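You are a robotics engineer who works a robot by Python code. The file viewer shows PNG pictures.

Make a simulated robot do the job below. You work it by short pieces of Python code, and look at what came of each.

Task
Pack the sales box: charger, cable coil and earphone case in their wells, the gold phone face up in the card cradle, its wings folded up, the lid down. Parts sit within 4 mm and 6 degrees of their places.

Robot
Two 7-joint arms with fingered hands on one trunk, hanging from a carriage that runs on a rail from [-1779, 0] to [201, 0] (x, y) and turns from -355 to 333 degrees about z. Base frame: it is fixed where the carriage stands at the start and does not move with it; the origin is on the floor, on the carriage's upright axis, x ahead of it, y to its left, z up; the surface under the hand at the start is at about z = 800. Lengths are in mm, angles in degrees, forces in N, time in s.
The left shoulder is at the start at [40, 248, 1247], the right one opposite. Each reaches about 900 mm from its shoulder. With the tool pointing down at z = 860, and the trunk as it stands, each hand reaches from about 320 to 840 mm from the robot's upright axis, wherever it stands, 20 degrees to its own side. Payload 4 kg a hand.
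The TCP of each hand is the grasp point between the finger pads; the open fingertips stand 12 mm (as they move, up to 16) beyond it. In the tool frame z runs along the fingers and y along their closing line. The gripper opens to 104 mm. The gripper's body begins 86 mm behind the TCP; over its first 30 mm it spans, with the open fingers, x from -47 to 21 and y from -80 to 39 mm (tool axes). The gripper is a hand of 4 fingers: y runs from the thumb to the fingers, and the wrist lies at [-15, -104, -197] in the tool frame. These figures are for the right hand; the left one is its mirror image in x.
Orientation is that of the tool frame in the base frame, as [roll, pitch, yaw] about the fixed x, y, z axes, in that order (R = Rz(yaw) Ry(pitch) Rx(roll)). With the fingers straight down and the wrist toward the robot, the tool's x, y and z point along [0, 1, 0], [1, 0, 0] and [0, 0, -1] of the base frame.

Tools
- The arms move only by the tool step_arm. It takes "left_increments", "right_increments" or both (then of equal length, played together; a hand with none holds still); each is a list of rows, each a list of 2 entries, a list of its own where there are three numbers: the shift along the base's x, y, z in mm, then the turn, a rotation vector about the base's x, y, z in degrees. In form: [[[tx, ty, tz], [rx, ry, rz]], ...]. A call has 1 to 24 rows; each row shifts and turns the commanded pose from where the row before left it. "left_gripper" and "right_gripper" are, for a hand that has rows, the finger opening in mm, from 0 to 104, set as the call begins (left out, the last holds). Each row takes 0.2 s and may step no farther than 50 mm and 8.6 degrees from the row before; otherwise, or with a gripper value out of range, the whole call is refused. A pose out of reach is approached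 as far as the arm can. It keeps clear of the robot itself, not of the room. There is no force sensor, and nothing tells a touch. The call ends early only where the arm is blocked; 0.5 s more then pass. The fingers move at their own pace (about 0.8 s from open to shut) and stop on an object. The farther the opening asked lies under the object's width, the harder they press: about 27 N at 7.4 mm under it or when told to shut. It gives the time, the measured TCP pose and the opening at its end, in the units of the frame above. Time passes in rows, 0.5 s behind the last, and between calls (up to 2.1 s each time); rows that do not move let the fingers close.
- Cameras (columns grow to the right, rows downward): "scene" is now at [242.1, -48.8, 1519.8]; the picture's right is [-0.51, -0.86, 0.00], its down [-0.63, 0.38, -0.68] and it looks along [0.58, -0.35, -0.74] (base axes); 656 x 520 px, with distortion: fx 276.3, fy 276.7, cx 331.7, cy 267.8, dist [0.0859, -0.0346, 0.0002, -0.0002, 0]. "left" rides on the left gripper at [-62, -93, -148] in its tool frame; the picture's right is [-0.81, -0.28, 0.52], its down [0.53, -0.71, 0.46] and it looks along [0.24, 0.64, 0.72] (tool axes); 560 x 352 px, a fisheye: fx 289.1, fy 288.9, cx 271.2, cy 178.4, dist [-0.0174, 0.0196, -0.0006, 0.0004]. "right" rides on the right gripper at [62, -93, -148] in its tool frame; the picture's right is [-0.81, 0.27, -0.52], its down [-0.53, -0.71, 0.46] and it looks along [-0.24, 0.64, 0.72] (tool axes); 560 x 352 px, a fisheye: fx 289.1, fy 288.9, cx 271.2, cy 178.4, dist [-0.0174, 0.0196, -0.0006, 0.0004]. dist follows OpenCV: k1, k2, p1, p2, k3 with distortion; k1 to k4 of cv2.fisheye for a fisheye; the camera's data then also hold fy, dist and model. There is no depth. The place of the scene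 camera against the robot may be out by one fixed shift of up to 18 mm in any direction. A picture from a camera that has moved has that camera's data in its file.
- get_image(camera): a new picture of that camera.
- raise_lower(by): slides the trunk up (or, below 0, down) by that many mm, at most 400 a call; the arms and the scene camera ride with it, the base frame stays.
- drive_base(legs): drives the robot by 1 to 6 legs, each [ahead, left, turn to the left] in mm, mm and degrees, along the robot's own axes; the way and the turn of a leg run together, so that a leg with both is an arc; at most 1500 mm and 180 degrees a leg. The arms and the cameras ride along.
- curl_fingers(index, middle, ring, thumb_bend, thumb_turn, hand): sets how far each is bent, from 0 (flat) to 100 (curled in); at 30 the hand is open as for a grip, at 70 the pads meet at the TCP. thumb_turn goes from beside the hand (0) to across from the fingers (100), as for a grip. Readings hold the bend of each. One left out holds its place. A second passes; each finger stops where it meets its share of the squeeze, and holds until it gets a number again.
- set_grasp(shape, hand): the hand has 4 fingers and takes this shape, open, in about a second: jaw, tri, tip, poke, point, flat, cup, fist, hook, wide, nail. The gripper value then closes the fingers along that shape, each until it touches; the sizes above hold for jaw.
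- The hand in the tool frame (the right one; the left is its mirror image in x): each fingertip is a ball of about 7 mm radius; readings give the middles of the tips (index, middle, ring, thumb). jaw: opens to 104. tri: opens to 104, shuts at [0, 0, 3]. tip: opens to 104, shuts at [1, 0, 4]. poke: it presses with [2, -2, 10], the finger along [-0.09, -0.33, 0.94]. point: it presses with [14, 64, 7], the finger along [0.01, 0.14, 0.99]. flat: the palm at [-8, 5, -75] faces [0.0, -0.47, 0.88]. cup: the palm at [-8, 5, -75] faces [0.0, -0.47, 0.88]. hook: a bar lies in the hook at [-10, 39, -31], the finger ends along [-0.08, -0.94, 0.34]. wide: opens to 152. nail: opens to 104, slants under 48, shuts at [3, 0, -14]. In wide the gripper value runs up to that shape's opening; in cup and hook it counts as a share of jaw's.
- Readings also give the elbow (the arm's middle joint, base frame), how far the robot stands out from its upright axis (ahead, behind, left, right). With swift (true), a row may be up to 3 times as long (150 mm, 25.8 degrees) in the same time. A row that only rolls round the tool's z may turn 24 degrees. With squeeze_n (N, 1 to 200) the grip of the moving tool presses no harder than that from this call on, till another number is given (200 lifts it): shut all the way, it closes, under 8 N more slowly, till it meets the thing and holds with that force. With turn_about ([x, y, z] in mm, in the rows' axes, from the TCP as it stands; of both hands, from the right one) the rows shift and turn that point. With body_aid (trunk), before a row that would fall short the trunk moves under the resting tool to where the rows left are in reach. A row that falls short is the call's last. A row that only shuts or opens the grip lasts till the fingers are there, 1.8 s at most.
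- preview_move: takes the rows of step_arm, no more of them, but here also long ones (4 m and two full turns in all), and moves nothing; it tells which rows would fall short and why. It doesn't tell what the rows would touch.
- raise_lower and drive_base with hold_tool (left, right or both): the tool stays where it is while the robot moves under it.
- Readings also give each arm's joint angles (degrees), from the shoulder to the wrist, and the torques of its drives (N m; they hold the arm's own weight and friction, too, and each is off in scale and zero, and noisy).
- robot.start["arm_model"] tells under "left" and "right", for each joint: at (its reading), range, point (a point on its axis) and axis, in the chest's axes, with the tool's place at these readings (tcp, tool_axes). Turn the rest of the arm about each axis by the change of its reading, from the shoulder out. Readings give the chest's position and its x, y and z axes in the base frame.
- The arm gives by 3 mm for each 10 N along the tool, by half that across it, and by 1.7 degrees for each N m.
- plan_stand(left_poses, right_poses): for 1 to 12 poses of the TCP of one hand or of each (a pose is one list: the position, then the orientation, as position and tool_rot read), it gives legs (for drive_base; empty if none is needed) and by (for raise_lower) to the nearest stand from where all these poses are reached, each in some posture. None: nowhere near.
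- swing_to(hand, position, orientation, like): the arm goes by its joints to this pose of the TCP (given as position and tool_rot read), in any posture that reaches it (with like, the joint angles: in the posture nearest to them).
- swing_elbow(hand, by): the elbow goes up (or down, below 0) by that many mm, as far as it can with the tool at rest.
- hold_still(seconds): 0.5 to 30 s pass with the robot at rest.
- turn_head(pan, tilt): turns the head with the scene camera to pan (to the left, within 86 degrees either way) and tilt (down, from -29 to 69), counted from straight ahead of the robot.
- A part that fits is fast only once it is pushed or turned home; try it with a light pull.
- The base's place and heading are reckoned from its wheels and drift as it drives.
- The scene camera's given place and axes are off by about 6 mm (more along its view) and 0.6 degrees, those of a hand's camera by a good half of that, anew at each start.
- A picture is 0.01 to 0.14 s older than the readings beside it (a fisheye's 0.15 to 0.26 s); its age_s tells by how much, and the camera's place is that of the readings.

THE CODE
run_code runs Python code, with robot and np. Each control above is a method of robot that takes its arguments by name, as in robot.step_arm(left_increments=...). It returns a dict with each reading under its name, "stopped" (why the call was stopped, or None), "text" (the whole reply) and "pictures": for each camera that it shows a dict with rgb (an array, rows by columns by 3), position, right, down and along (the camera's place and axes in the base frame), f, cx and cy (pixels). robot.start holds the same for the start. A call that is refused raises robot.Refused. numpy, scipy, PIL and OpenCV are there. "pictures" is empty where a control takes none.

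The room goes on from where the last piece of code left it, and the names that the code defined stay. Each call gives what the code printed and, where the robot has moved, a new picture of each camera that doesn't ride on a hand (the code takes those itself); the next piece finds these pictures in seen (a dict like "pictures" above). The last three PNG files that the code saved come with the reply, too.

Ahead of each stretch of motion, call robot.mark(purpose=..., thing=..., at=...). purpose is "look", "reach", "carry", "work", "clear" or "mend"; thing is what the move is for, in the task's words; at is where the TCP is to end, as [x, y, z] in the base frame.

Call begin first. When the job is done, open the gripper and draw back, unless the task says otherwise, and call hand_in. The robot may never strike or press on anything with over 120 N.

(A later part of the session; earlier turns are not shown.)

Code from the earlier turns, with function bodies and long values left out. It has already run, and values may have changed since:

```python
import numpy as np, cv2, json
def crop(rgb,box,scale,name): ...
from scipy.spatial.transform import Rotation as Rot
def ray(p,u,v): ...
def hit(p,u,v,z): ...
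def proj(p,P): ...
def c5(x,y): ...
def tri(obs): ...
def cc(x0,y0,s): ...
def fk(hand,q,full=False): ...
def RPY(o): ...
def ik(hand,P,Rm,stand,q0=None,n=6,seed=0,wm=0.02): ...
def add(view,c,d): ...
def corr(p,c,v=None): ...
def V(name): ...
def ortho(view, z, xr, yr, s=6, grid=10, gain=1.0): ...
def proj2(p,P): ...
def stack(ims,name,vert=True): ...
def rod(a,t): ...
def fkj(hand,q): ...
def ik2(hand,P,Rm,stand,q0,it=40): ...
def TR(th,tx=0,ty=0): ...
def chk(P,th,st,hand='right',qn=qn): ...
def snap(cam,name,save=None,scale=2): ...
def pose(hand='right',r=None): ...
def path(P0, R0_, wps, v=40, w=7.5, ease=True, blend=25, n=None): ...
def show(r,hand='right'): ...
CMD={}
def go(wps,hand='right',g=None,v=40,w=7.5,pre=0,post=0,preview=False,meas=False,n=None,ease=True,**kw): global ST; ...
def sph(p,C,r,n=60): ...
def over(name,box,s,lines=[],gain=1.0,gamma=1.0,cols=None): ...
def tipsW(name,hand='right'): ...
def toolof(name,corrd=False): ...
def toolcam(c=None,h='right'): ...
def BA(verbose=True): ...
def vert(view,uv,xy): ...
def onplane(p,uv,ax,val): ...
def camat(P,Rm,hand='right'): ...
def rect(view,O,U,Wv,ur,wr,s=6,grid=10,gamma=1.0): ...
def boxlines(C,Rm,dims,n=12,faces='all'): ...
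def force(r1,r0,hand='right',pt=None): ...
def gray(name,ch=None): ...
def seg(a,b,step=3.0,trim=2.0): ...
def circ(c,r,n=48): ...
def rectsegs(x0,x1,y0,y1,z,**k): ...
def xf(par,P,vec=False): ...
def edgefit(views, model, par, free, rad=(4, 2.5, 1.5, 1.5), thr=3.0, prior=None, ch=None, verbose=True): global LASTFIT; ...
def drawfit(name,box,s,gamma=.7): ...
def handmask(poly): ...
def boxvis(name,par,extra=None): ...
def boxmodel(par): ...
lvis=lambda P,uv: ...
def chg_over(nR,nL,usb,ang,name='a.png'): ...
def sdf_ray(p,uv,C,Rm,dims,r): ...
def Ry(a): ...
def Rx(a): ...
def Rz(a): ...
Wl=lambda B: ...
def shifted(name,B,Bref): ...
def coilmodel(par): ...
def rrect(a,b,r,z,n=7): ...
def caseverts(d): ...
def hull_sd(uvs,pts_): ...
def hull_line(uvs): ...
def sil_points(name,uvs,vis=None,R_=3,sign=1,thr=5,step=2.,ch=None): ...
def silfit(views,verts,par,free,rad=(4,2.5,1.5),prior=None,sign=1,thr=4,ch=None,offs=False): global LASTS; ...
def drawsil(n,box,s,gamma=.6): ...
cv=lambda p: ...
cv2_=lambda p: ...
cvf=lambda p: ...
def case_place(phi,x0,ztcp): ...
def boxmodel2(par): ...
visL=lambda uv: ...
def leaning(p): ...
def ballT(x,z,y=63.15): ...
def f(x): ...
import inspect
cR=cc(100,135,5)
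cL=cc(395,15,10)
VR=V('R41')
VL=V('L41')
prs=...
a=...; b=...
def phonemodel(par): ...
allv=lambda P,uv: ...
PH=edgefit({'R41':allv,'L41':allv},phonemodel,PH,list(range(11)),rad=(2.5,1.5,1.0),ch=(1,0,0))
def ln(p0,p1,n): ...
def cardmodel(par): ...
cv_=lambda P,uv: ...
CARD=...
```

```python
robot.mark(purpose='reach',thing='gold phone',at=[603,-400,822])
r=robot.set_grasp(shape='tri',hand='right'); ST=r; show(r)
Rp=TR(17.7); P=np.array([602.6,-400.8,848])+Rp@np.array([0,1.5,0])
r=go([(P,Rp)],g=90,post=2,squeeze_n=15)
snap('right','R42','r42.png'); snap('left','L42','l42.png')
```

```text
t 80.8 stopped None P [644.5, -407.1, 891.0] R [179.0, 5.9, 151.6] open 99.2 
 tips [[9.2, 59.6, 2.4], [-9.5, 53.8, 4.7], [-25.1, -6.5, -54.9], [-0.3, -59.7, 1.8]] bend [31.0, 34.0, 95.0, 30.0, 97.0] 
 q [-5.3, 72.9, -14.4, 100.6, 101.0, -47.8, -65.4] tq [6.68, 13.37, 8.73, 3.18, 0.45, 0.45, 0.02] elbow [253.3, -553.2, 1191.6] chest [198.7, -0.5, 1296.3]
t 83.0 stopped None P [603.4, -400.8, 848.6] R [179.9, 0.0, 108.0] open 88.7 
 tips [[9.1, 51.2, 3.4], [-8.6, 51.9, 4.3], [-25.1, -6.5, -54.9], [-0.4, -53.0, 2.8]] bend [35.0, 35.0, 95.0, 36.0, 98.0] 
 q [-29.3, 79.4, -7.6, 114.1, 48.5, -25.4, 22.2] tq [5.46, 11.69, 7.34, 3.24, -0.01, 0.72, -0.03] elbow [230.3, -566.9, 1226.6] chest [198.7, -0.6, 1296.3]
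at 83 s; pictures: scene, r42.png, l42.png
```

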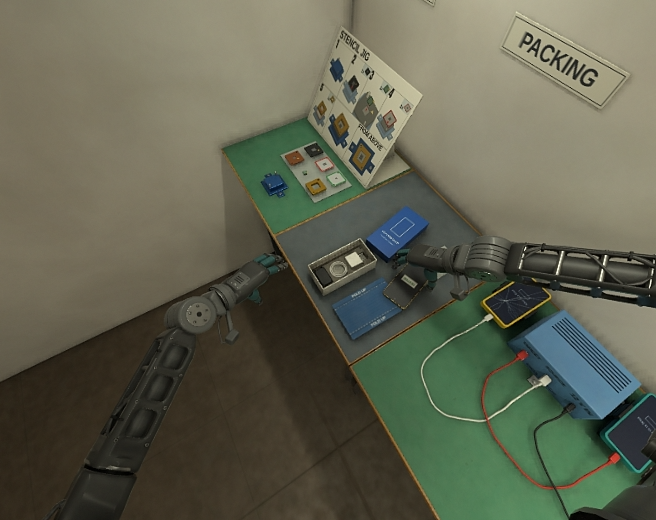

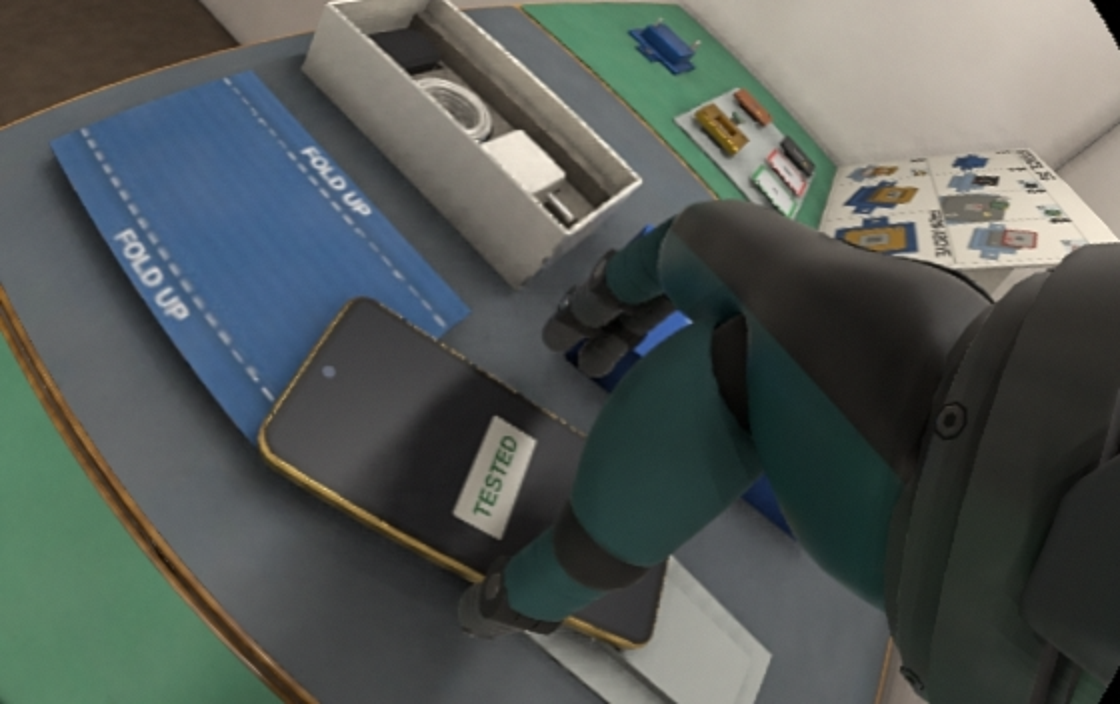

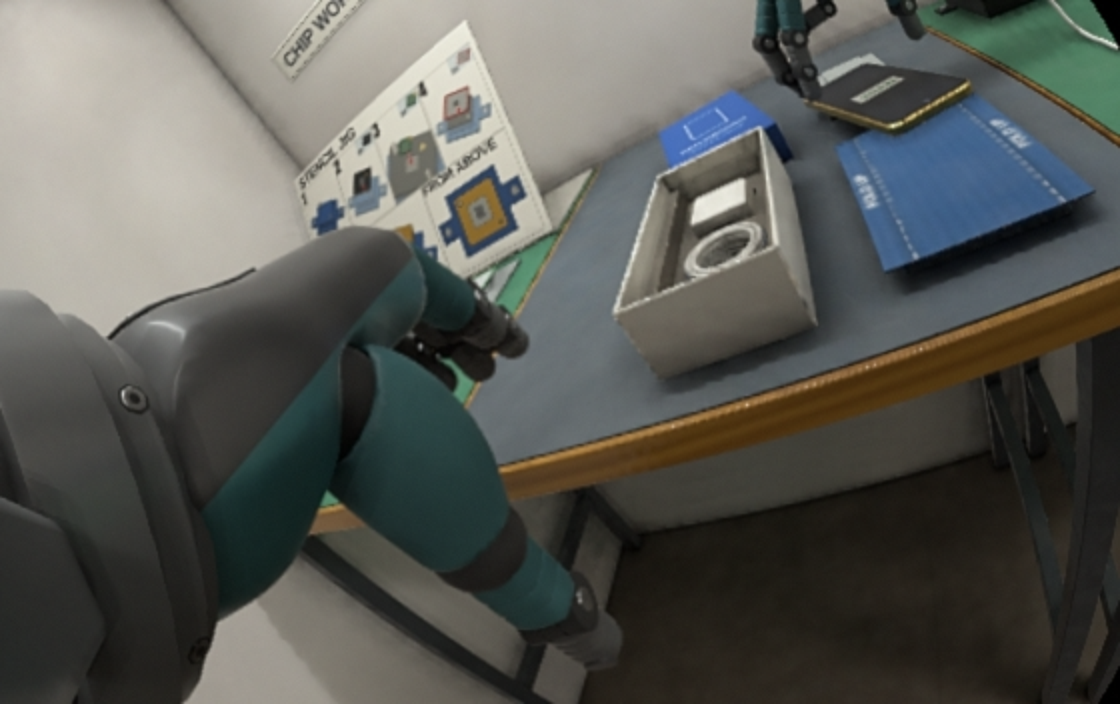

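```python
hmT=handmask([(225,300),(235,280),(275,250),(288,205),(268,170),(290,135),(335,95),(560,95),(560,352),(440,352),(385,250),(330,285),(280,322),(228,325)])
pv=lambda P,uv:hmT(uv)
PH2=edgefit({'R41':allv,'L41':allv,'R42':pv},phonemodel,PH,list(range(11)),rad=(2.5,1.5,1.0),ch=(1,0,0))
f1=drawfit('R42',(110,130,350,340),4)
PH3=edgefit({'R42':pv},phonemodel,PH,[0,1,2,5],rad=(2.5,1.5,1.0),ch=(1,0,0))
PH4=edgefit({'R42':pv,'R41':allv},phonemodel,PH,[0,1,2,3,4,5,6,7,8,9,10],rad=(2.5,1.5,1.0),ch=(1,0,0))
C2=edgefit({'R41':cv_,'L41':cv_,'R42':cv_},cardmodel,CARD,[0,1,2,5,6,7],rad=(2.5,1.5,1.2),ch=(-1,0,1))
C3=edgefit({'R42':cv_},cardmodel,CARD,[0,1,5],rad=(2.5,1.5,1.2),ch=(-1,0,1))
f1.save('f42.png')
```

```text
fit [ 602.58 -400.88  821.46    0.25    0.17   17.71   71.66  159.46   43.88   19.56    2.96] n [141, 146, 42] med 0.11
fit [ 604.57 -400.41  822.51    0.28    0.15   17.95   71.65  159.62   43.89   19.42    3.19] n [112] med 0.11
fit [ 602.15 -400.93  822.64   -0.05    1.05   17.66   71.73  159.04   43.81   19.35    3.  ] n [51, 143] med 0.1
fit [ 600.33 -259.65  813.62    0.      0.     -0.26  108.8   169.6 ] n [99, 99, 28] med 0.13
fit [ 602.4  -259.36  813.49    0.      0.     -0.14  108.86  170.02] n [99] med 0.1
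at 83 s; pictures: f42.png
```

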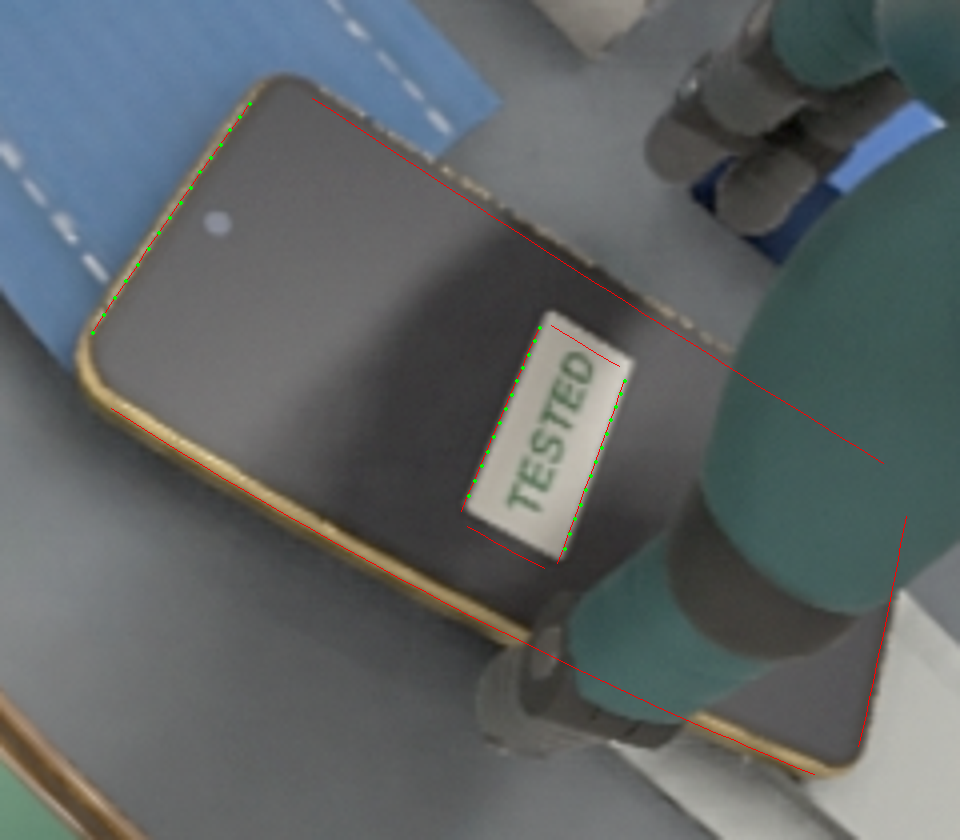

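```python
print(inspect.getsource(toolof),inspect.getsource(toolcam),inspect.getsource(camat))
def tipsw(r=None,hand='right',PR=None):
    r=r or ST; P,R_=PR or pose(hand,r); return P+np.array(r[hand+'_fingertips'])@R_.T
def balls(name,C,rad=6.5):
    v=V(name); L=[]
    for c in C:
        d=c-v['position']; d/=np.linalg.norm(d); a=np.cross(d,[0,0,1.]); a/=np.linalg.norm(a); b=np.cross(d,a); t=np.linspace(0,2*np.pi,40)[:,None]
        L.append(proj2(v,c+rad*(np.cos(t)*a+np.sin(t)*b)))
    return L
T=tipsw(); print(T.round(1)); print(toolof('R42',True)[0], pose()[0])
a=over('R42',(215,130,330,330),6,balls('R42',T[[0,1,3]]),gamma=.6)
b=over('L42',(370,0,500,75),8,balls('L42',T[[0,1,3]]),gamma=.6)
stack([a,b],'t42.png',False)
```

```text
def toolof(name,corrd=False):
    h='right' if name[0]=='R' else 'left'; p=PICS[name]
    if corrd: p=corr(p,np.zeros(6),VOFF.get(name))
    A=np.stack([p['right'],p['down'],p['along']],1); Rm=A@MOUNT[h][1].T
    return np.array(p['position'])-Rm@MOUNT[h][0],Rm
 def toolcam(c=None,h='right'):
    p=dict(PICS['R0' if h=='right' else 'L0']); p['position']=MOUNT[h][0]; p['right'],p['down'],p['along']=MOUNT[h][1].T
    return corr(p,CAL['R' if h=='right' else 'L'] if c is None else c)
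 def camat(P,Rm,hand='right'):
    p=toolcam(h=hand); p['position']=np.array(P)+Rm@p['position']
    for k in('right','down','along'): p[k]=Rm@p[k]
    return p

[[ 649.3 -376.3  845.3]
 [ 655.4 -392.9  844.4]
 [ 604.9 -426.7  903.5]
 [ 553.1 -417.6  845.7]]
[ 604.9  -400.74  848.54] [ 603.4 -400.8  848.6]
at 83 s; pictures: t42.png
```

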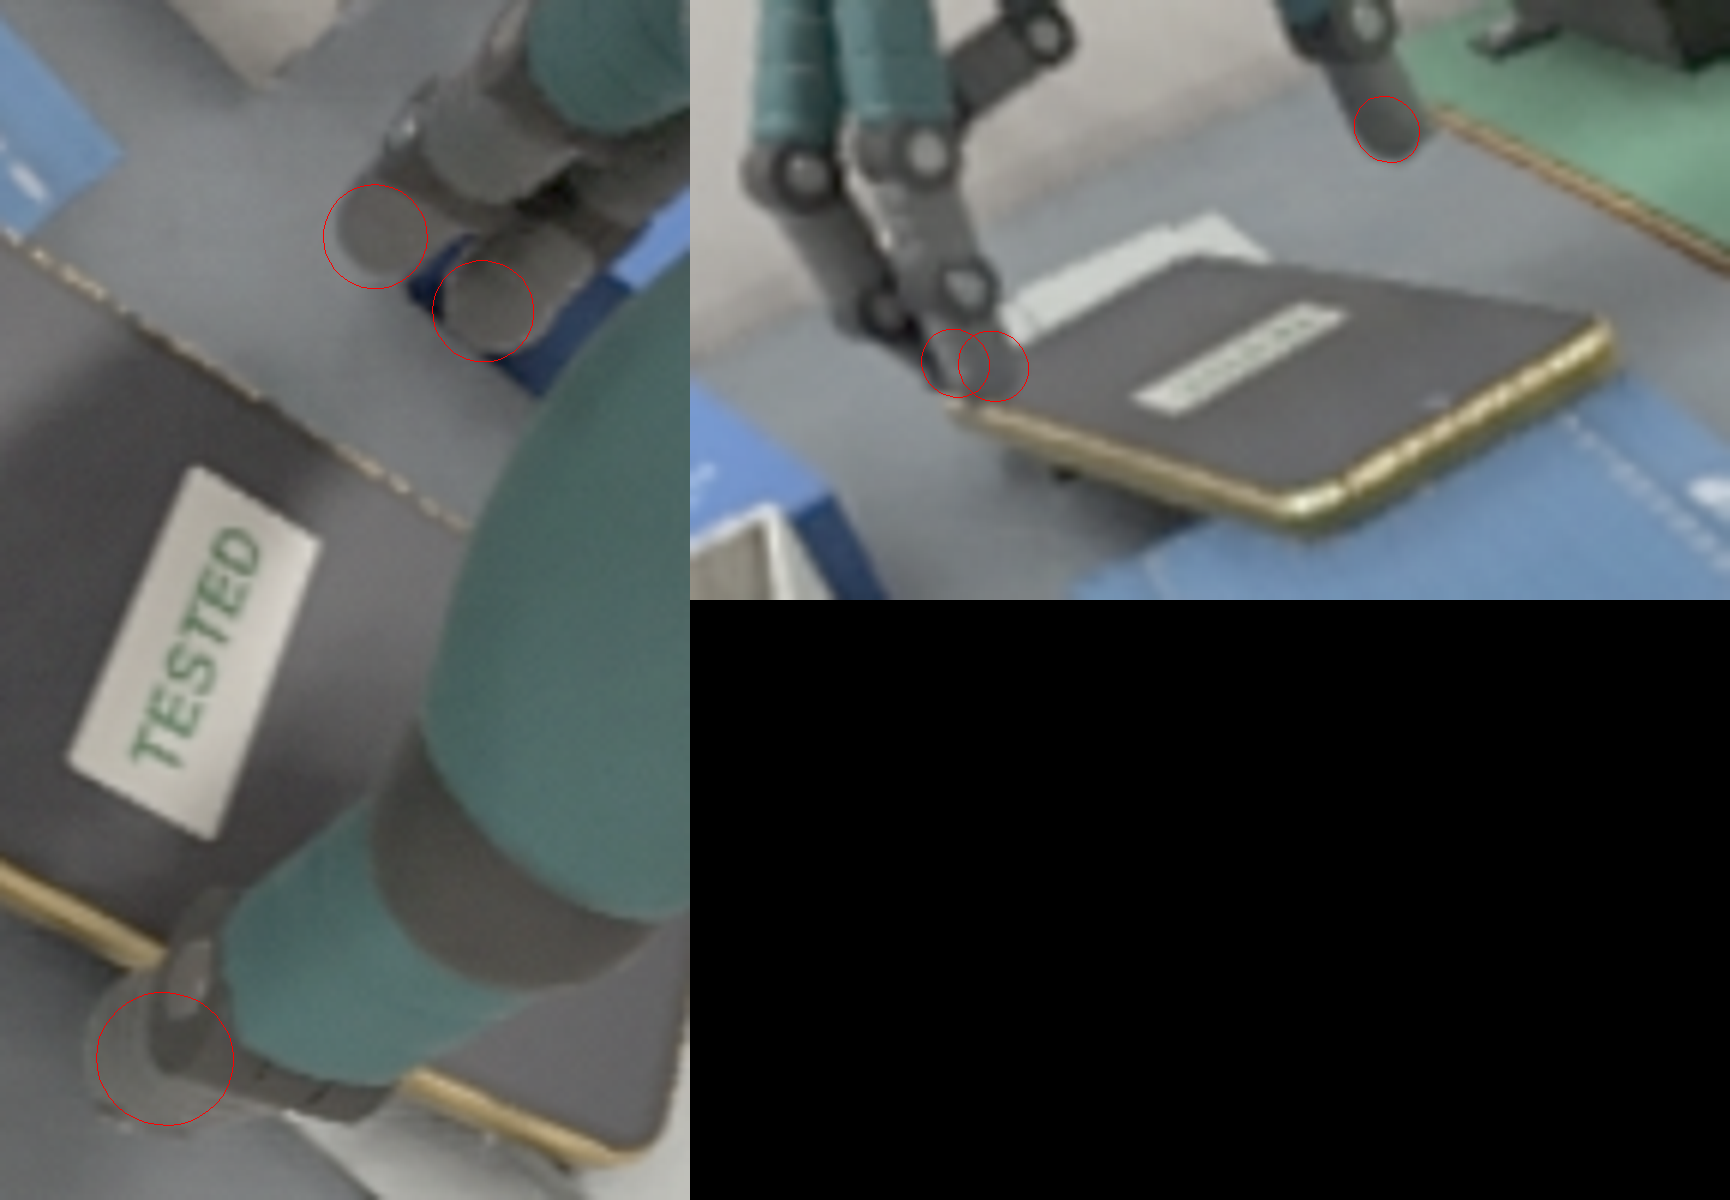

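```python
Rp=TR(17.7); P=np.array([603.0,-400.5,822.0])+Rp@np.array([0,1.5,0])
r=go([(P,Rp)],v=14,post=1)
r0=r
r=go([],g=0,post=1,squeeze_n=15)
print(tipsw().round(1))
snap('right','R43','r43.png'); snap('left','L43')
T=tipsw()
over('L43',(370,0,500,90),8,balls('L43',T[[0,1,3]]),gamma=.6).save('l43.png')
```

```text
t 84.1 stopped None P [602.4, -401.1, 823.2] R [179.9, 0.0, 108.0] open 88.7 
 tips [[9.1, 51.2, 3.4], [-8.6, 51.9, 4.3], [-25.1, -6.5, -54.9], [-0.4, -53.0, 2.8]] bend [35.0, 35.0, 95.0, 36.0, 98.0] 
 q [-23.4, 74.0, -13.5, 110.7, 48.1, -26.1, 17.3] tq [4.8, 11.51, 7.47, 3.7, -0.04, 0.63, 0.01] elbow [227.0, -557.4, 1195.5] chest [198.6, -0.5, 1296.3]
t 85.6 stopped None P [602.4, -401.3, 822.7] R [179.9, 0.0, 108.0] open 70.4 
 tips [[9.4, 41.2, 4.2], [-7.6, 42.2, 3.6], [-25.1, -6.8, -60.0], [0.1, -41.7, 3.3]] bend [43.0, 43.0, 98.0, 44.0, 99.0] 
 q [-23.3, 73.9, -13.5, 110.6, 48.1, -26.1, 17.3] tq [4.98, 11.48, 7.11, 3.43, -0.01, 0.59, -0.02] elbow [225.9, -556.5, 1193.0] chest [198.7, -0.6, 1296.3]
[[ 638.7 -379.6  818.6]
 [ 644.9 -395.5  819.2]
 [ 603.6 -427.3  882.7]
 [ 562.7 -414.1  819.3]]
at 86 s; pictures: scene, r43.png, l43.png
```

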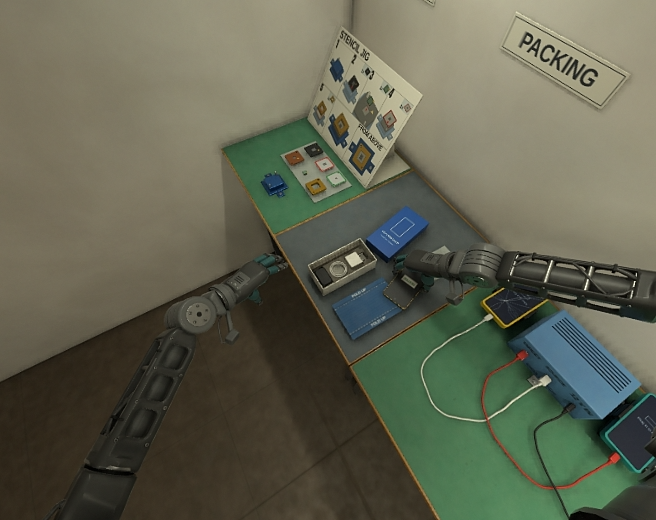

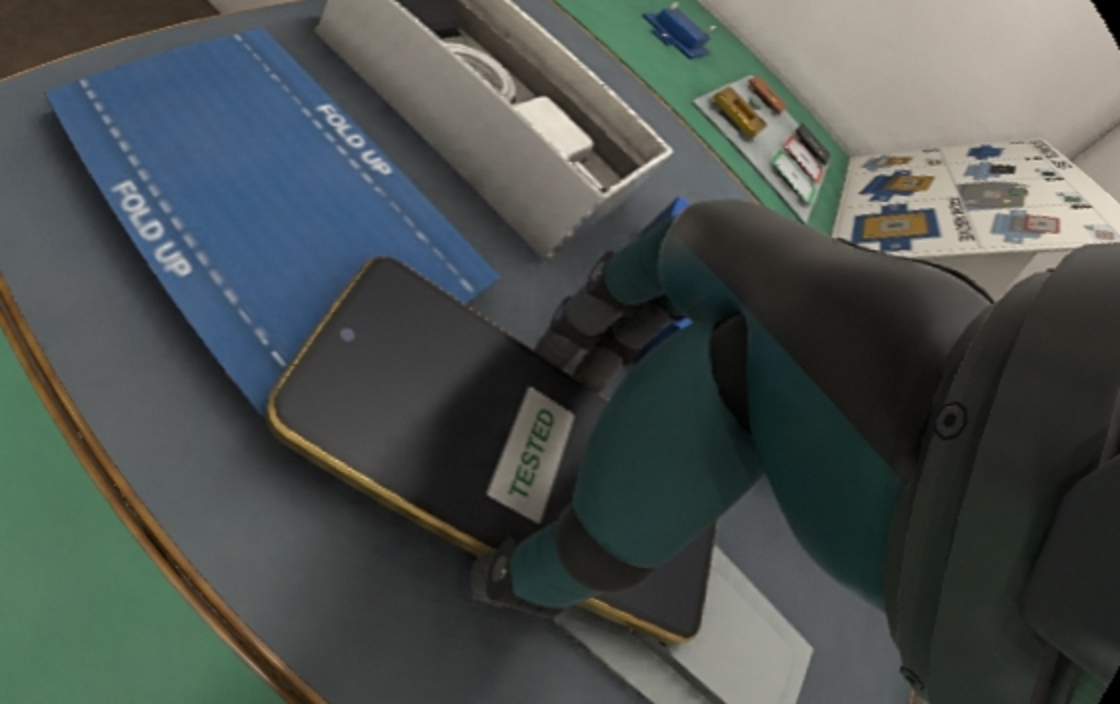

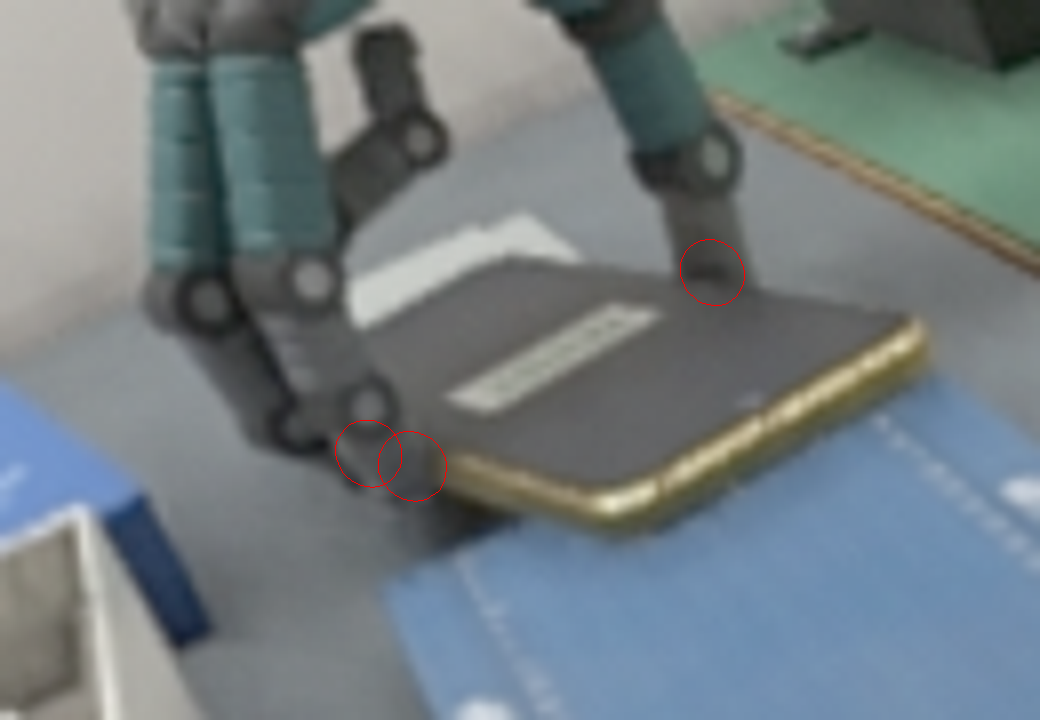

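```python
hmT=handmask([(230,300),(235,275),(275,245),(288,205),(262,175),(290,135),(335,95),(560,95),(560,352),(440,352),(385,250),(330,285),(280,315),(232,312)])
pv=lambda P,uv:hmT(uv)
lv43=lambda P,uv:(uv[:,0]>426)
PHa=edgefit({'R43':pv},phonemodel,PH,[0,1,2,3,4,5],rad=(5,3,1.5,1.0),ch=(1,0,0)); f1=drawfit('R43',(110,110,370,340),4)
PHl=edgefit({'L43':lv43},phonemodel,PH,[0,1,5],rad=(2.5,1.5,1.0),ch=(1,0,0))
PHl0=edgefit({'L42':lv43},phonemodel,PH,[0,1,5],rad=(2.5,1.5,1.0),ch=(1,0,0))
Ca=edgefit({'R43':cv_},cardmodel,CARD,[0,1,2,5],rad=(3,2,1.2),ch=(-1,0,1))
Cl=edgefit({'L43':cv_},cardmodel,CARD,[0,1,5],rad=(2.5,1.5,1.2),ch=(-1,0,1))
Cl0=edgefit({'L42':cv_},cardmodel,CARD,[0,1,5],rad=(2.5,1.5,1.2),ch=(-1,0,1))
def intool(name,par):
    P,R_=toolof(name); Rm=Rot.from_euler('xyz',par[3:6],degrees=True).as_matrix()
    return R_.T@(par[:3]-P),R_.T@Rm
pt,Rt=intool('R43',PHa); print(toolof('R43')[0],pt,Rot.from_matrix(Rt@TR(0)).as_rotvec(degrees=True), V('L43')['position'],V('L42')['position'],V('L41')['position'])
f1.save('f43.png')
```

```text
fit [ 604.4  -400.68  822.88   -0.01   -0.15   17.96   71.65  159.62   43.89   19.42    3.19] n [93] med 0.1
fit [ 603.36 -401.21  821.4     0.28    0.15   18.02   71.65  159.62   43.89   19.42    3.19] n [102] med 0.1
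fit [ 603.8  -401.75  821.4     0.28    0.15   17.79   71.65  159.62   43.89   19.42    3.19] n [107] med 0.1
fit [ 602.24 -259.79  814.23    0.      0.     -0.1   108.86  170.02] n [99] med 0.09
fit [ 600.87 -260.54  813.49    0.      0.     -0.06  108.86  170.02] n [99] med 0.11
fit [ 601.23 -260.86  813.49    0.      0.     -0.11  108.86  170.02] n [99] med 0.1
[ 604.98 -401.06  822.77] [ 0.55 -0.44 -0.11] [-0.15  0.08  0.04] [655.05  48.83 959.85] [655.15  48.83 959.95] [654.95  48.53 959.96]
at 86 s; pictures: f43.png
```

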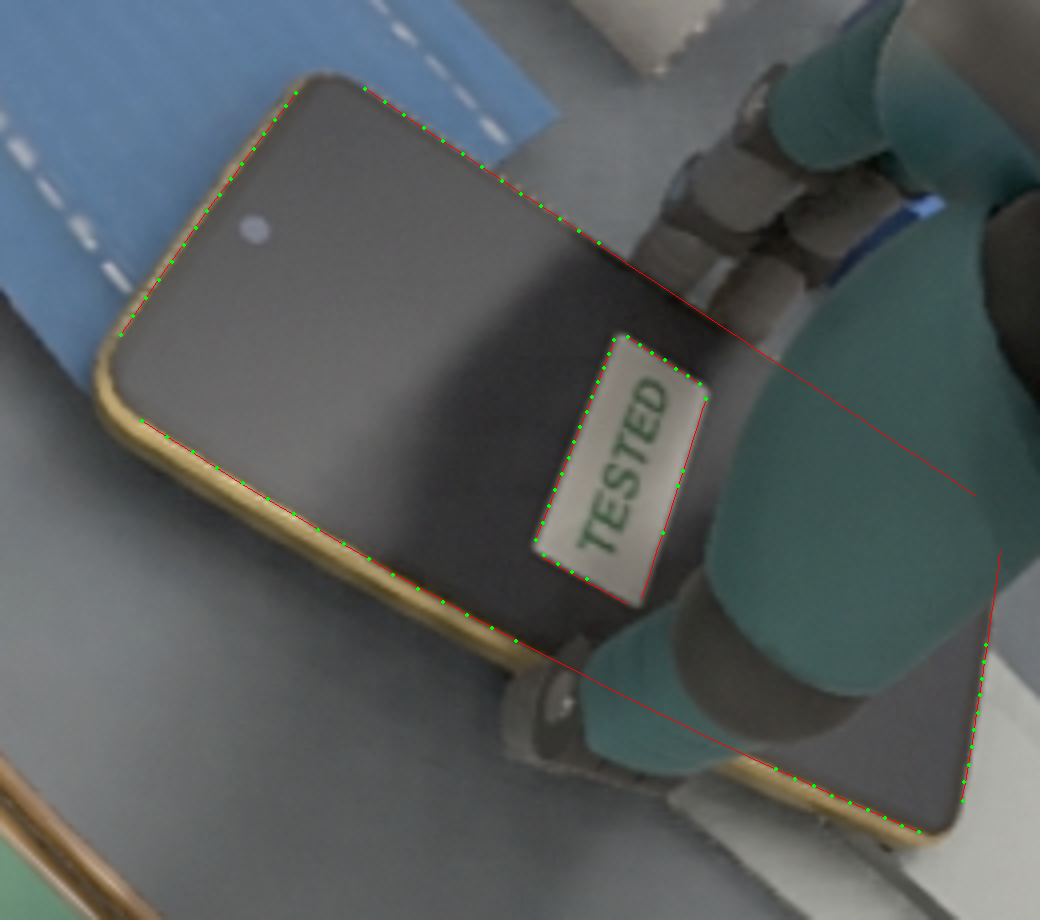

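```python
robot.mark(purpose='carry',thing='gold phone',at=[602,-259,825])
P0=CMD['right'][0]
r=go([(P0+[0,0,9],TR(17.7)),((604,-380,840),TR(15)),((602.1,-275,840),TR(1)),((602.1,-259.3,833),TR(-0.3))],v=26,post=2)
snap('right','R44','r44.png'); snap('left','L44')
T=tipsw()
over('L44',(400,0,560,150),6,balls('L44',T[[0,1,3]]),gamma=.6).save('l44.png')
```

```text
t 87.8 stopped None P [602.8, -258.9, 834.0] R [179.9, 0.2, 89.9] open 69.9 
 tips [[9.4, 41.2, 4.2], [-7.6, 42.2, 3.6], [-25.1, -4.5, -65.1], [0.1, -41.7, 3.3]] bend [43.0, 43.0, 100.0, 44.0, 99.0] 
 q [-14.9, 43.7, -19.4, 124.0, 9.2, -61.1, 41.6] tq [4.27, 6.91, 5.92, 7.95, -0.35, 0.81, -0.01] elbow [201.6, -462.8, 1058.4] chest [198.6, -0.5, 1296.3]
at 88 s; pictures: scene, r44.png, l44.png
```

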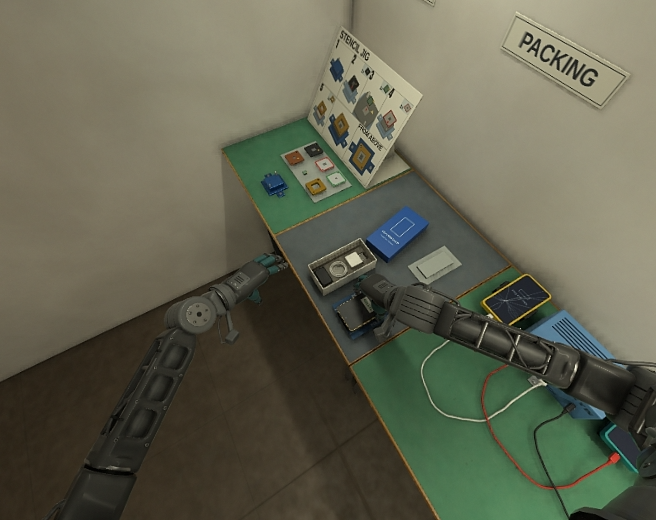

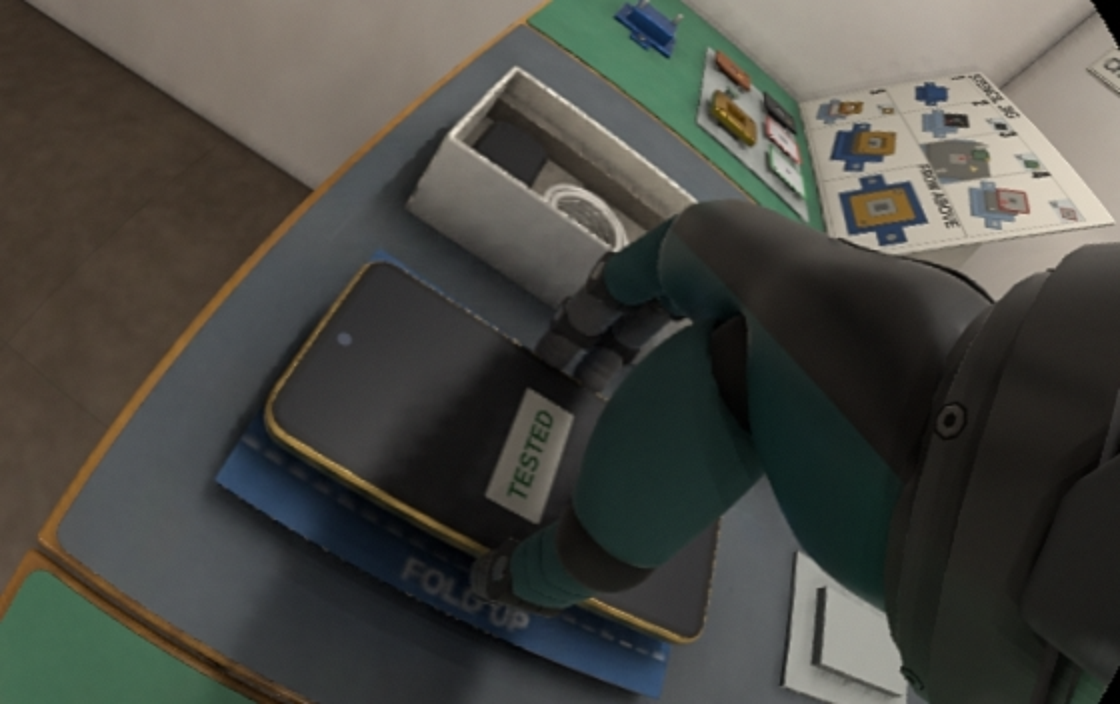

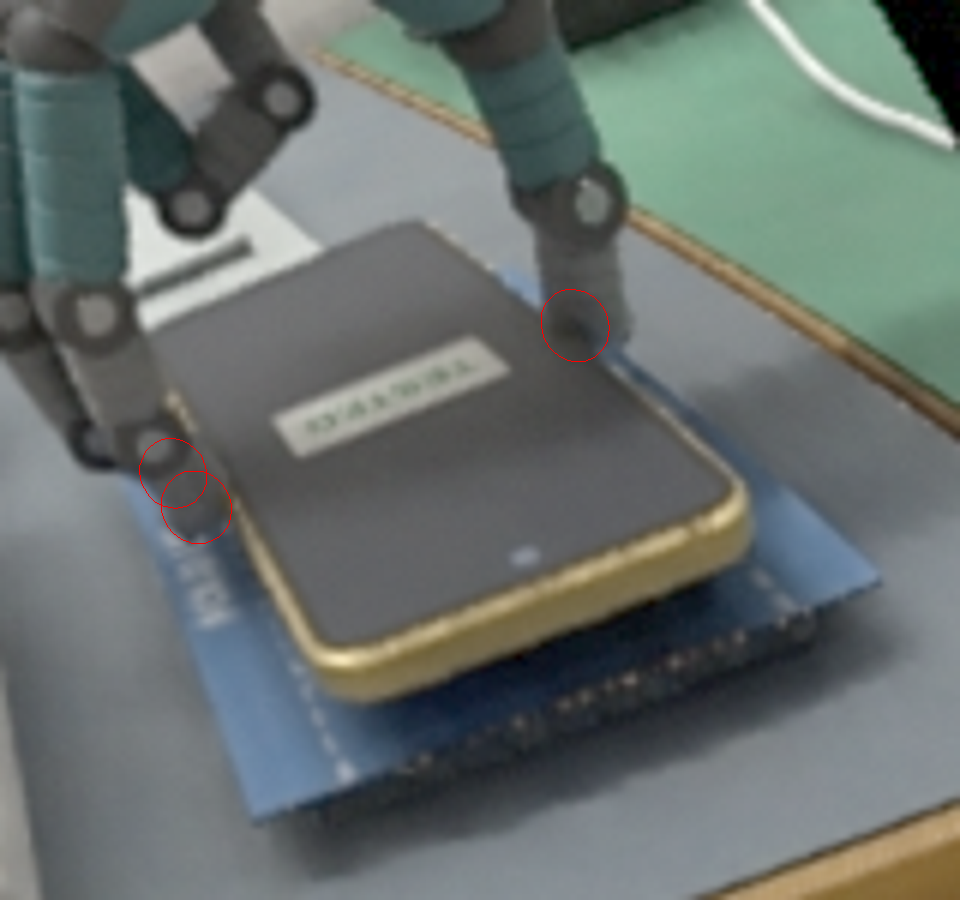

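```python
def polymask(poly,inside=True):
    m=np.zeros((352,560),np.uint8); cv2.fillPoly(m,[np.array(poly,np.int32)],1)
    return lambda uv:(m[np.clip(uv[:,1].round().astype(int),0,351),np.clip(uv[:,0].round().astype(int),0,559)]>0)==inside
def frompose(name,pt,Rt,par):
    P,R_=toolof(name); q=np.array(par,float); q[:3]=P+R_@pt; q[3:6]=Rot.from_matrix(R_@Rt).as_euler('xyz',degrees=True); return q
def notphone(name,ph,margin=2.0):
    W=np.concatenate([xf(ph,rrect(74.5,162,9,z)) for z in (0,-8.6)]); uvh=proj2(V(name),W)
    return lambda uv:hull_sd(uvh,uv)>margin
p0=frompose('R44',pt,Rt,PHa)
PHb=edgefit({'R44':pv},phonemodel,p0,[0,1,2,3,4,5],rad=(4,2.5,1.5,1.0),ch=(1,0,0)); print(intool('R44',PHb)[0],Rot.from_matrix(intool('R44',PHb)[1]@TR(0)).as_rotvec(degrees=True))
npn=notphone('R44',PHb)
Cb=edgefit({'R44':lambda P,uv:npn(uv)&hmT(uv)},cardmodel,Ca,[0,1,2,5],rad=(4,2,1.2),ch=(-1,0,1)); f1=drawfit('R44',(100,110,370,352),4)
lv=lambda P,uv:~((uv[:,0]<441)&(uv[:,1]<92))&~((uv[:,0]>486)&(uv[:,1]<61))
PHl=edgefit({'L44':lv},phonemodel,PHb,[0,1,2,3,4,5],rad=(3,1.5,1.0),ch=(1,0,0))
npl=notphone('L44',PHl)
Cl=edgefit({'L44':lambda P,uv:lv(P,uv)&npl(uv)},cardmodel,Cl,[0,1,5],rad=(2.5,1.5,1.2),ch=(-1,0,1)); f2=drawfit('L44',(400,0,560,150),5)
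print('R: phone-card',(PHb-np.r_[Cb,0,0,0])[:6],' L:',(PHl-np.r_[Cl,0,0,0])[:6],toolof('R44')[0])
stack([f1,f2],'f44.png',False)
```

```text
fit [ 601.2  -258.43  833.87   -1.62    0.04    0.09   71.65  159.62   43.89   19.42    3.19] n [96] med 0.1
[ 0.71 -0.92  0.18] [-0.24 -1.3  -0.1 ]
fit [ 601.56 -259.97  813.78    0.      0.     -0.21  108.86  170.02] n [53] med 0.1
fit [ 601.07 -259.74  832.73   -1.86   -0.24   -0.1    71.65  159.62   43.89   19.42    3.19] n [105] med 0.1
fit [ 600.98 -260.27  813.49    0.      0.     -0.39  108.86  170.02] n [70] med 0.19
R: phone-card [-0.35  1.54 20.09 -1.62  0.04  0.3 ]  L: [ 0.09  0.53 19.23 -1.86 -0.24  0.29] [ 602.12 -259.14  834.05]
at 88 s; pictures: f44.png
```

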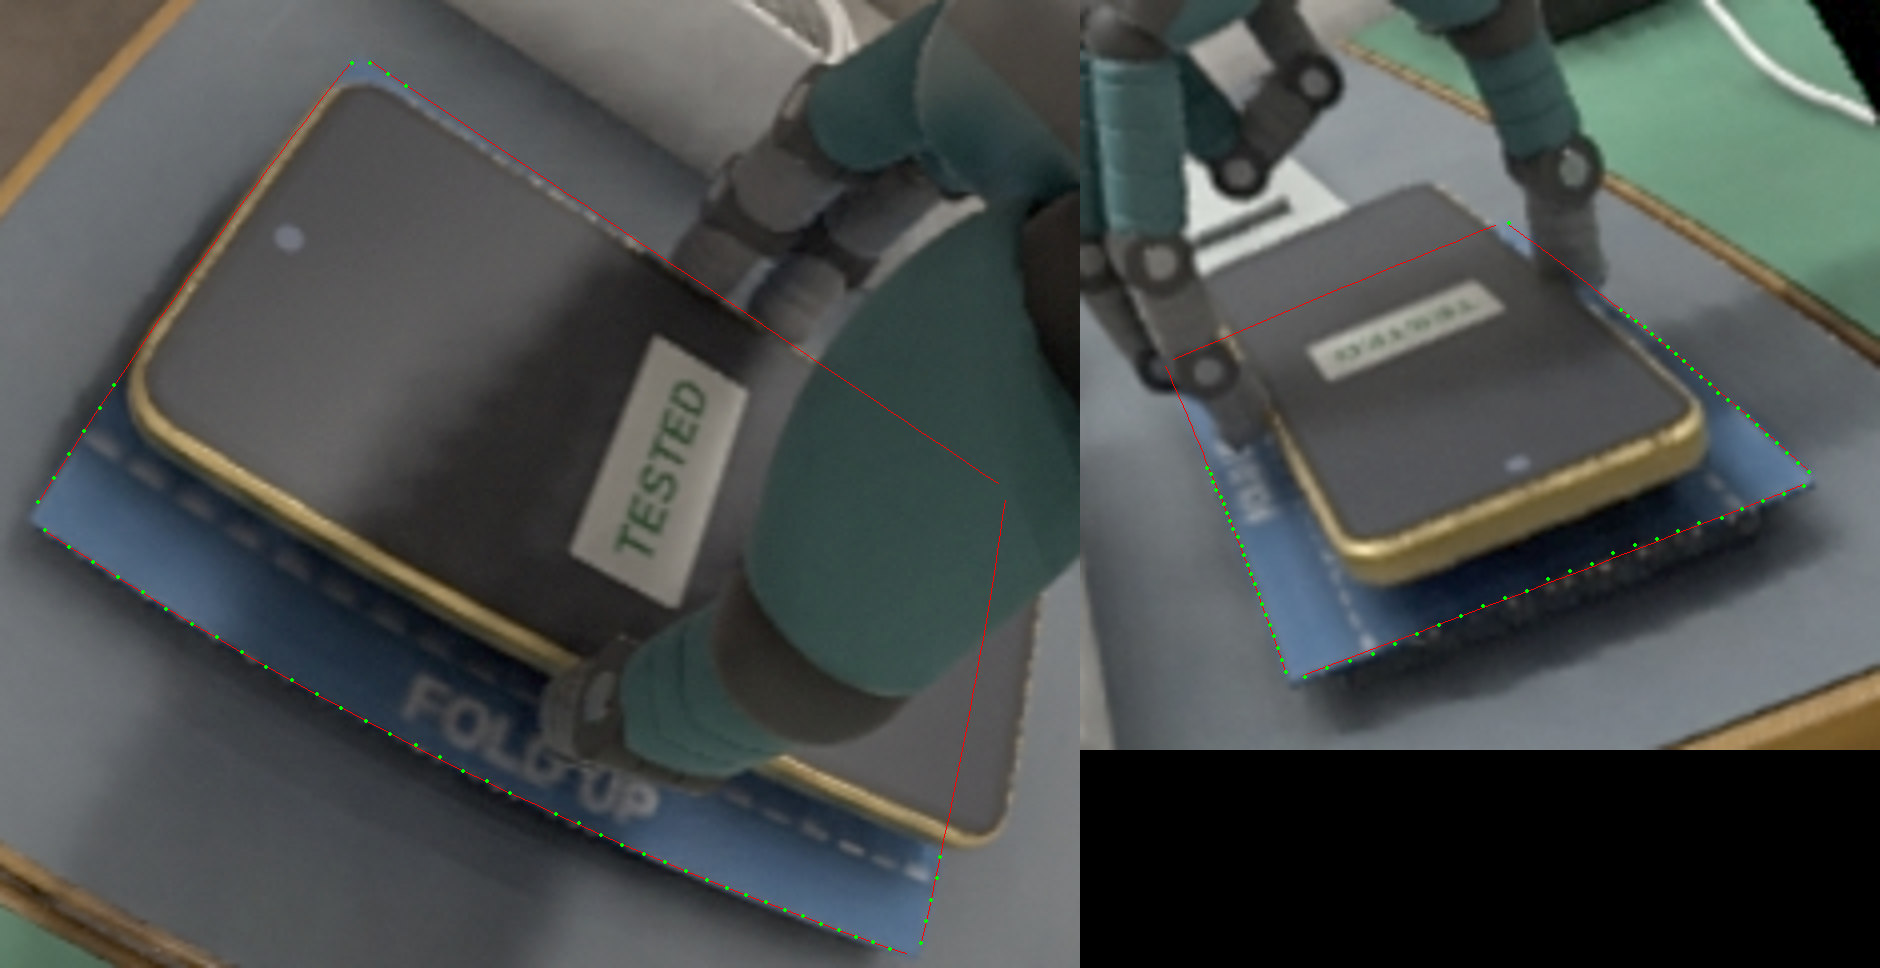

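```python
print(Rx(1.7))
P=CMD['right'][0]+[0.2,-1.0,-8.2]
r=go([(P,Rx(1.7)@TR(-0.55))],v=5,post=1)
snap('left','L45'); snap('right','R45')
T=tipsw(); print(T.round(1))
p0=frompose('R45',*intool('R44',PHb),PHb)
PHc=edgefit({'R45':pv},phonemodel,p0,[0,1,2,3,4,5],rad=(4,2.5,1.5,1.0),ch=(1,0,0))
npn=notphone('R45',PHc)
Cc=edgefit({'R45':lambda P,uv:npn(uv)&hmT(uv)},cardmodel,Cb,[0,1,2,5],rad=(4,2,1.2),ch=(-1,0,1))
lv=lambda P,uv:~((uv[:,0]<443)&(uv[:,1]<100))&~((uv[:,0]>486)&(uv[:,1]<68))
PHl=edgefit({'L45':lv},phonemodel,PHc,[0,1,2,3,4,5],rad=(3,1.5,1.0),ch=(1,0,0))
npl=notphone('L45',PHl)
Cl=edgefit({'L45':lambda P,uv:lv(P,uv)&npl(uv)},cardmodel,Cl,[0,1,5],rad=(2.5,1.5,1.2),ch=(-1,0,1))
print('R: phone-card',(PHc-np.r_[Cc,0,0,0])[:6],' L:',(PHl-np.r_[Cl,0,0,0])[:6],toolof('R45')[0])
stack([over('R45',(100,110,370,352),4,gamma=.6),over('L45',(400,0,560,150),6,gamma=.6)],'f45.png',False)
```

```text
[[ 1.    0.    0.  ]
 [ 0.    1.   -0.03]
 [ 0.    0.03  1.  ]]
t 89.1 stopped None P [602.0, -260.2, 824.4] R [179.8, -1.3, 89.7] open 69.9 
 tips [[9.4, 41.2, 4.2], [-7.6, 42.2, 3.6], [-25.1, -4.5, -65.1], [0.1, -41.7, 3.3]] bend [43.0, 43.0, 100.0, 44.0, 99.0] 
 q [-15.8, 43.4, -19.1, 122.5, 9.6, -58.3, 41.9] tq [4.11, 6.53, 5.67, 7.8, -0.36, 0.83, 0.02] elbow [197.3, -462.9, 1055.2] chest [198.6, -0.4, 1296.3]
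[[ 643.3 -250.9  820.6]
 [ 644.2 -267.9  820.8]
 [ 597.1 -286.7  888.9]
 [ 560.3 -259.8  821. ]]
fit [ 600.84 -260.7   824.24   -0.21   -0.24   -0.25   71.65  159.62   43.89   19.42    3.19] n [96] med 0.11
fit [ 600.85 -260.78  812.93    0.      0.     -0.22  108.86  170.02] n [72] med 0.19
fit [ 601.41 -261.41  823.12   -0.46   -0.51   -0.34   71.65  159.62   43.89   19.42    3.19] n [103] med 0.1
fit [ 601.12 -259.39  813.49    0.      0.     -0.22  108.86  170.02] n [56] med 0.2
R: phone-card [-0.01  0.08 11.31 -0.21 -0.24 -0.03]  L: [ 0.29 -2.02  9.62 -0.46 -0.51 -0.12] [ 601.69 -261.38  824.47]
at 89 s; pictures: scene
```

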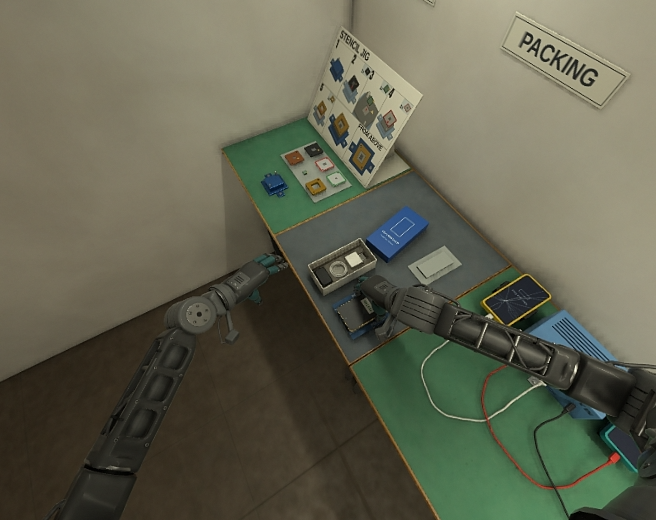

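View /workdir/runs/start0/f45.png

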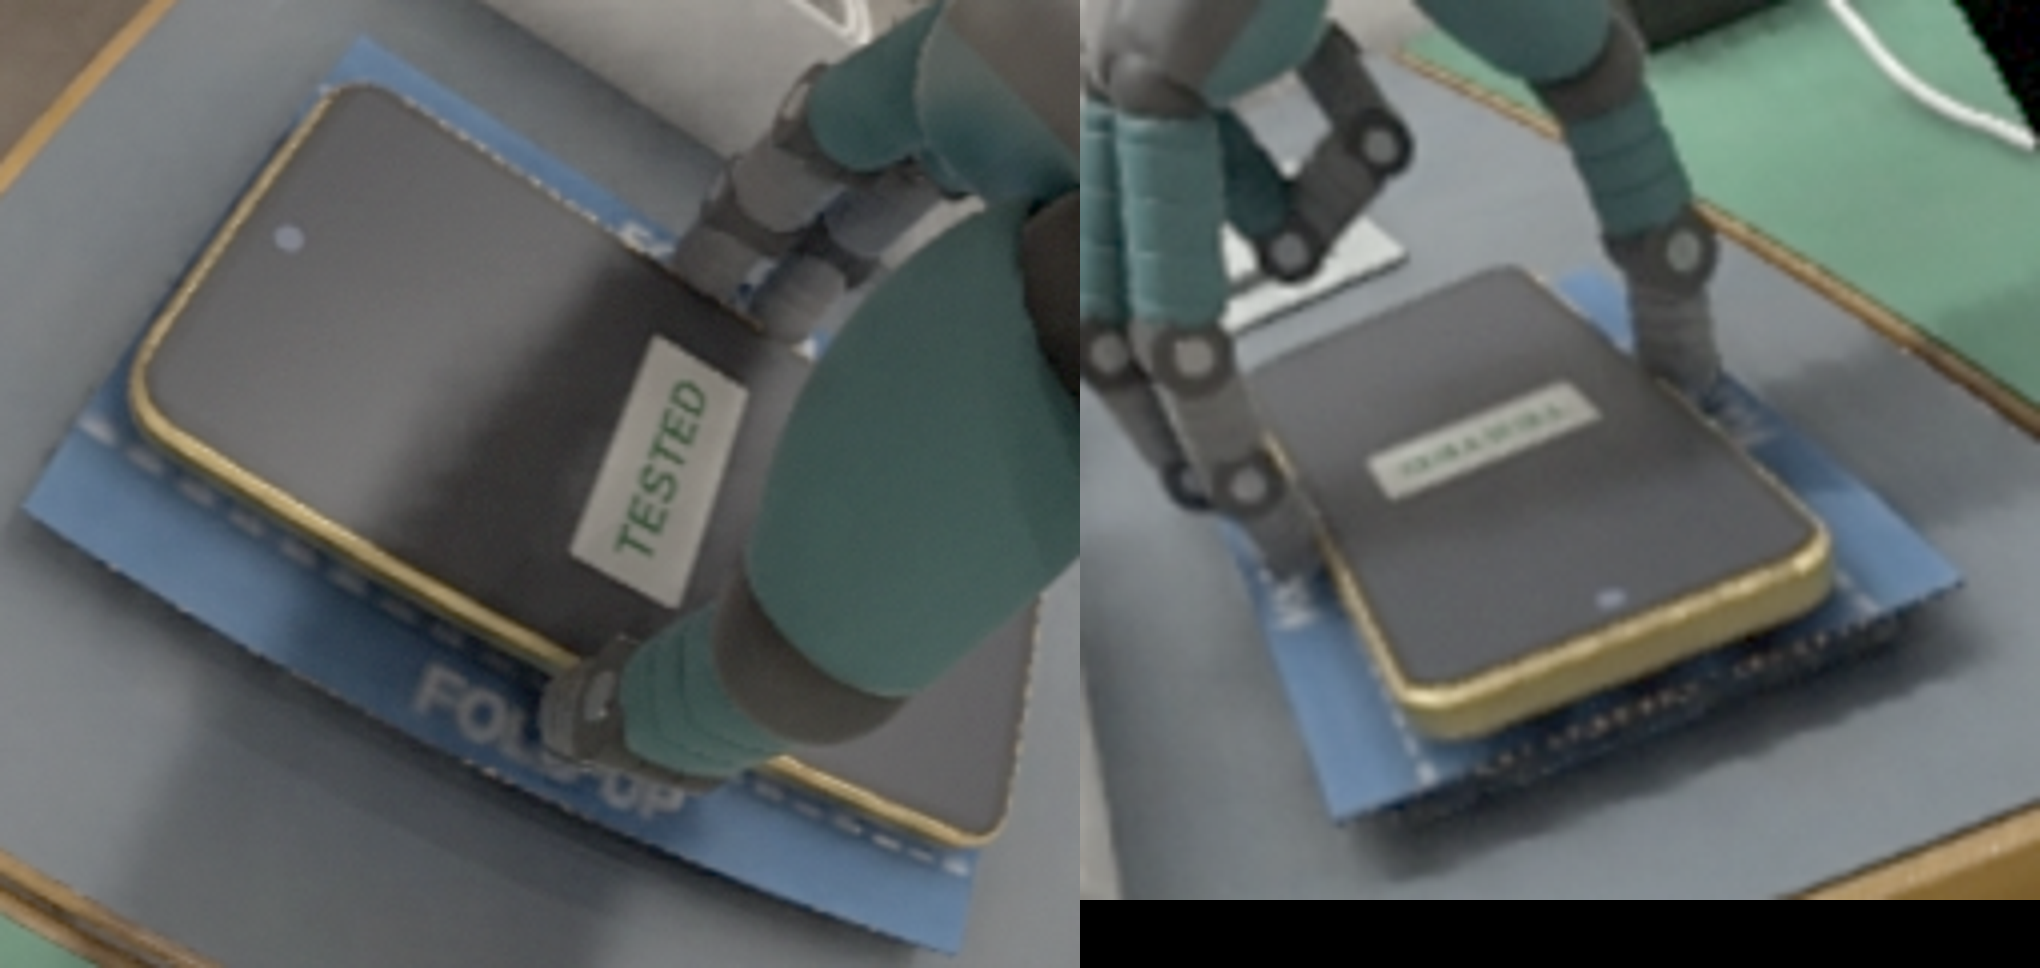

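```python
P=CMD['right'][0]+[0,0,2.0]
r=go([(P,TR(-0.5))],g=104,pre=1,n=2,post=1)
snap('left','L46'); snap('right','R46')
T=tipsw(); print(T.round(1))
stack([over('R46',(100,110,370,352),4,gamma=.6),over('L46',(400,0,560,150),6,gamma=.6)],'f46.png',False)
```

```text
t 91.1 stopped None P [601.7, -260.9, 826.6] R [180.0, 0.2, 89.7] open 101.1 
 tips [[9.3, 57.1, 3.1], [-7.5, 58.9, 4.6], [-24.9, -6.4, -54.3], [-0.4, -59.7, 0.9]] bend [31.0, 30.0, 95.0, 32.0, 97.0] 
 q [-15.1, 43.0, -19.7, 122.9, 8.5, -60.1, 41.7] tq [4.46, 5.94, 4.83, 7.2, -0.36, 0.57, 0.02] elbow [201.2, -461.9, 1054.2] chest [198.7, -0.4, 1296.3]
[[ 658.8 -251.9  823.5]
 [ 660.6 -268.7  822. ]
 [ 595.2 -285.6  881. ]
 [ 542.  -261.   825.7]]
at 91 s; pictures: scene
```

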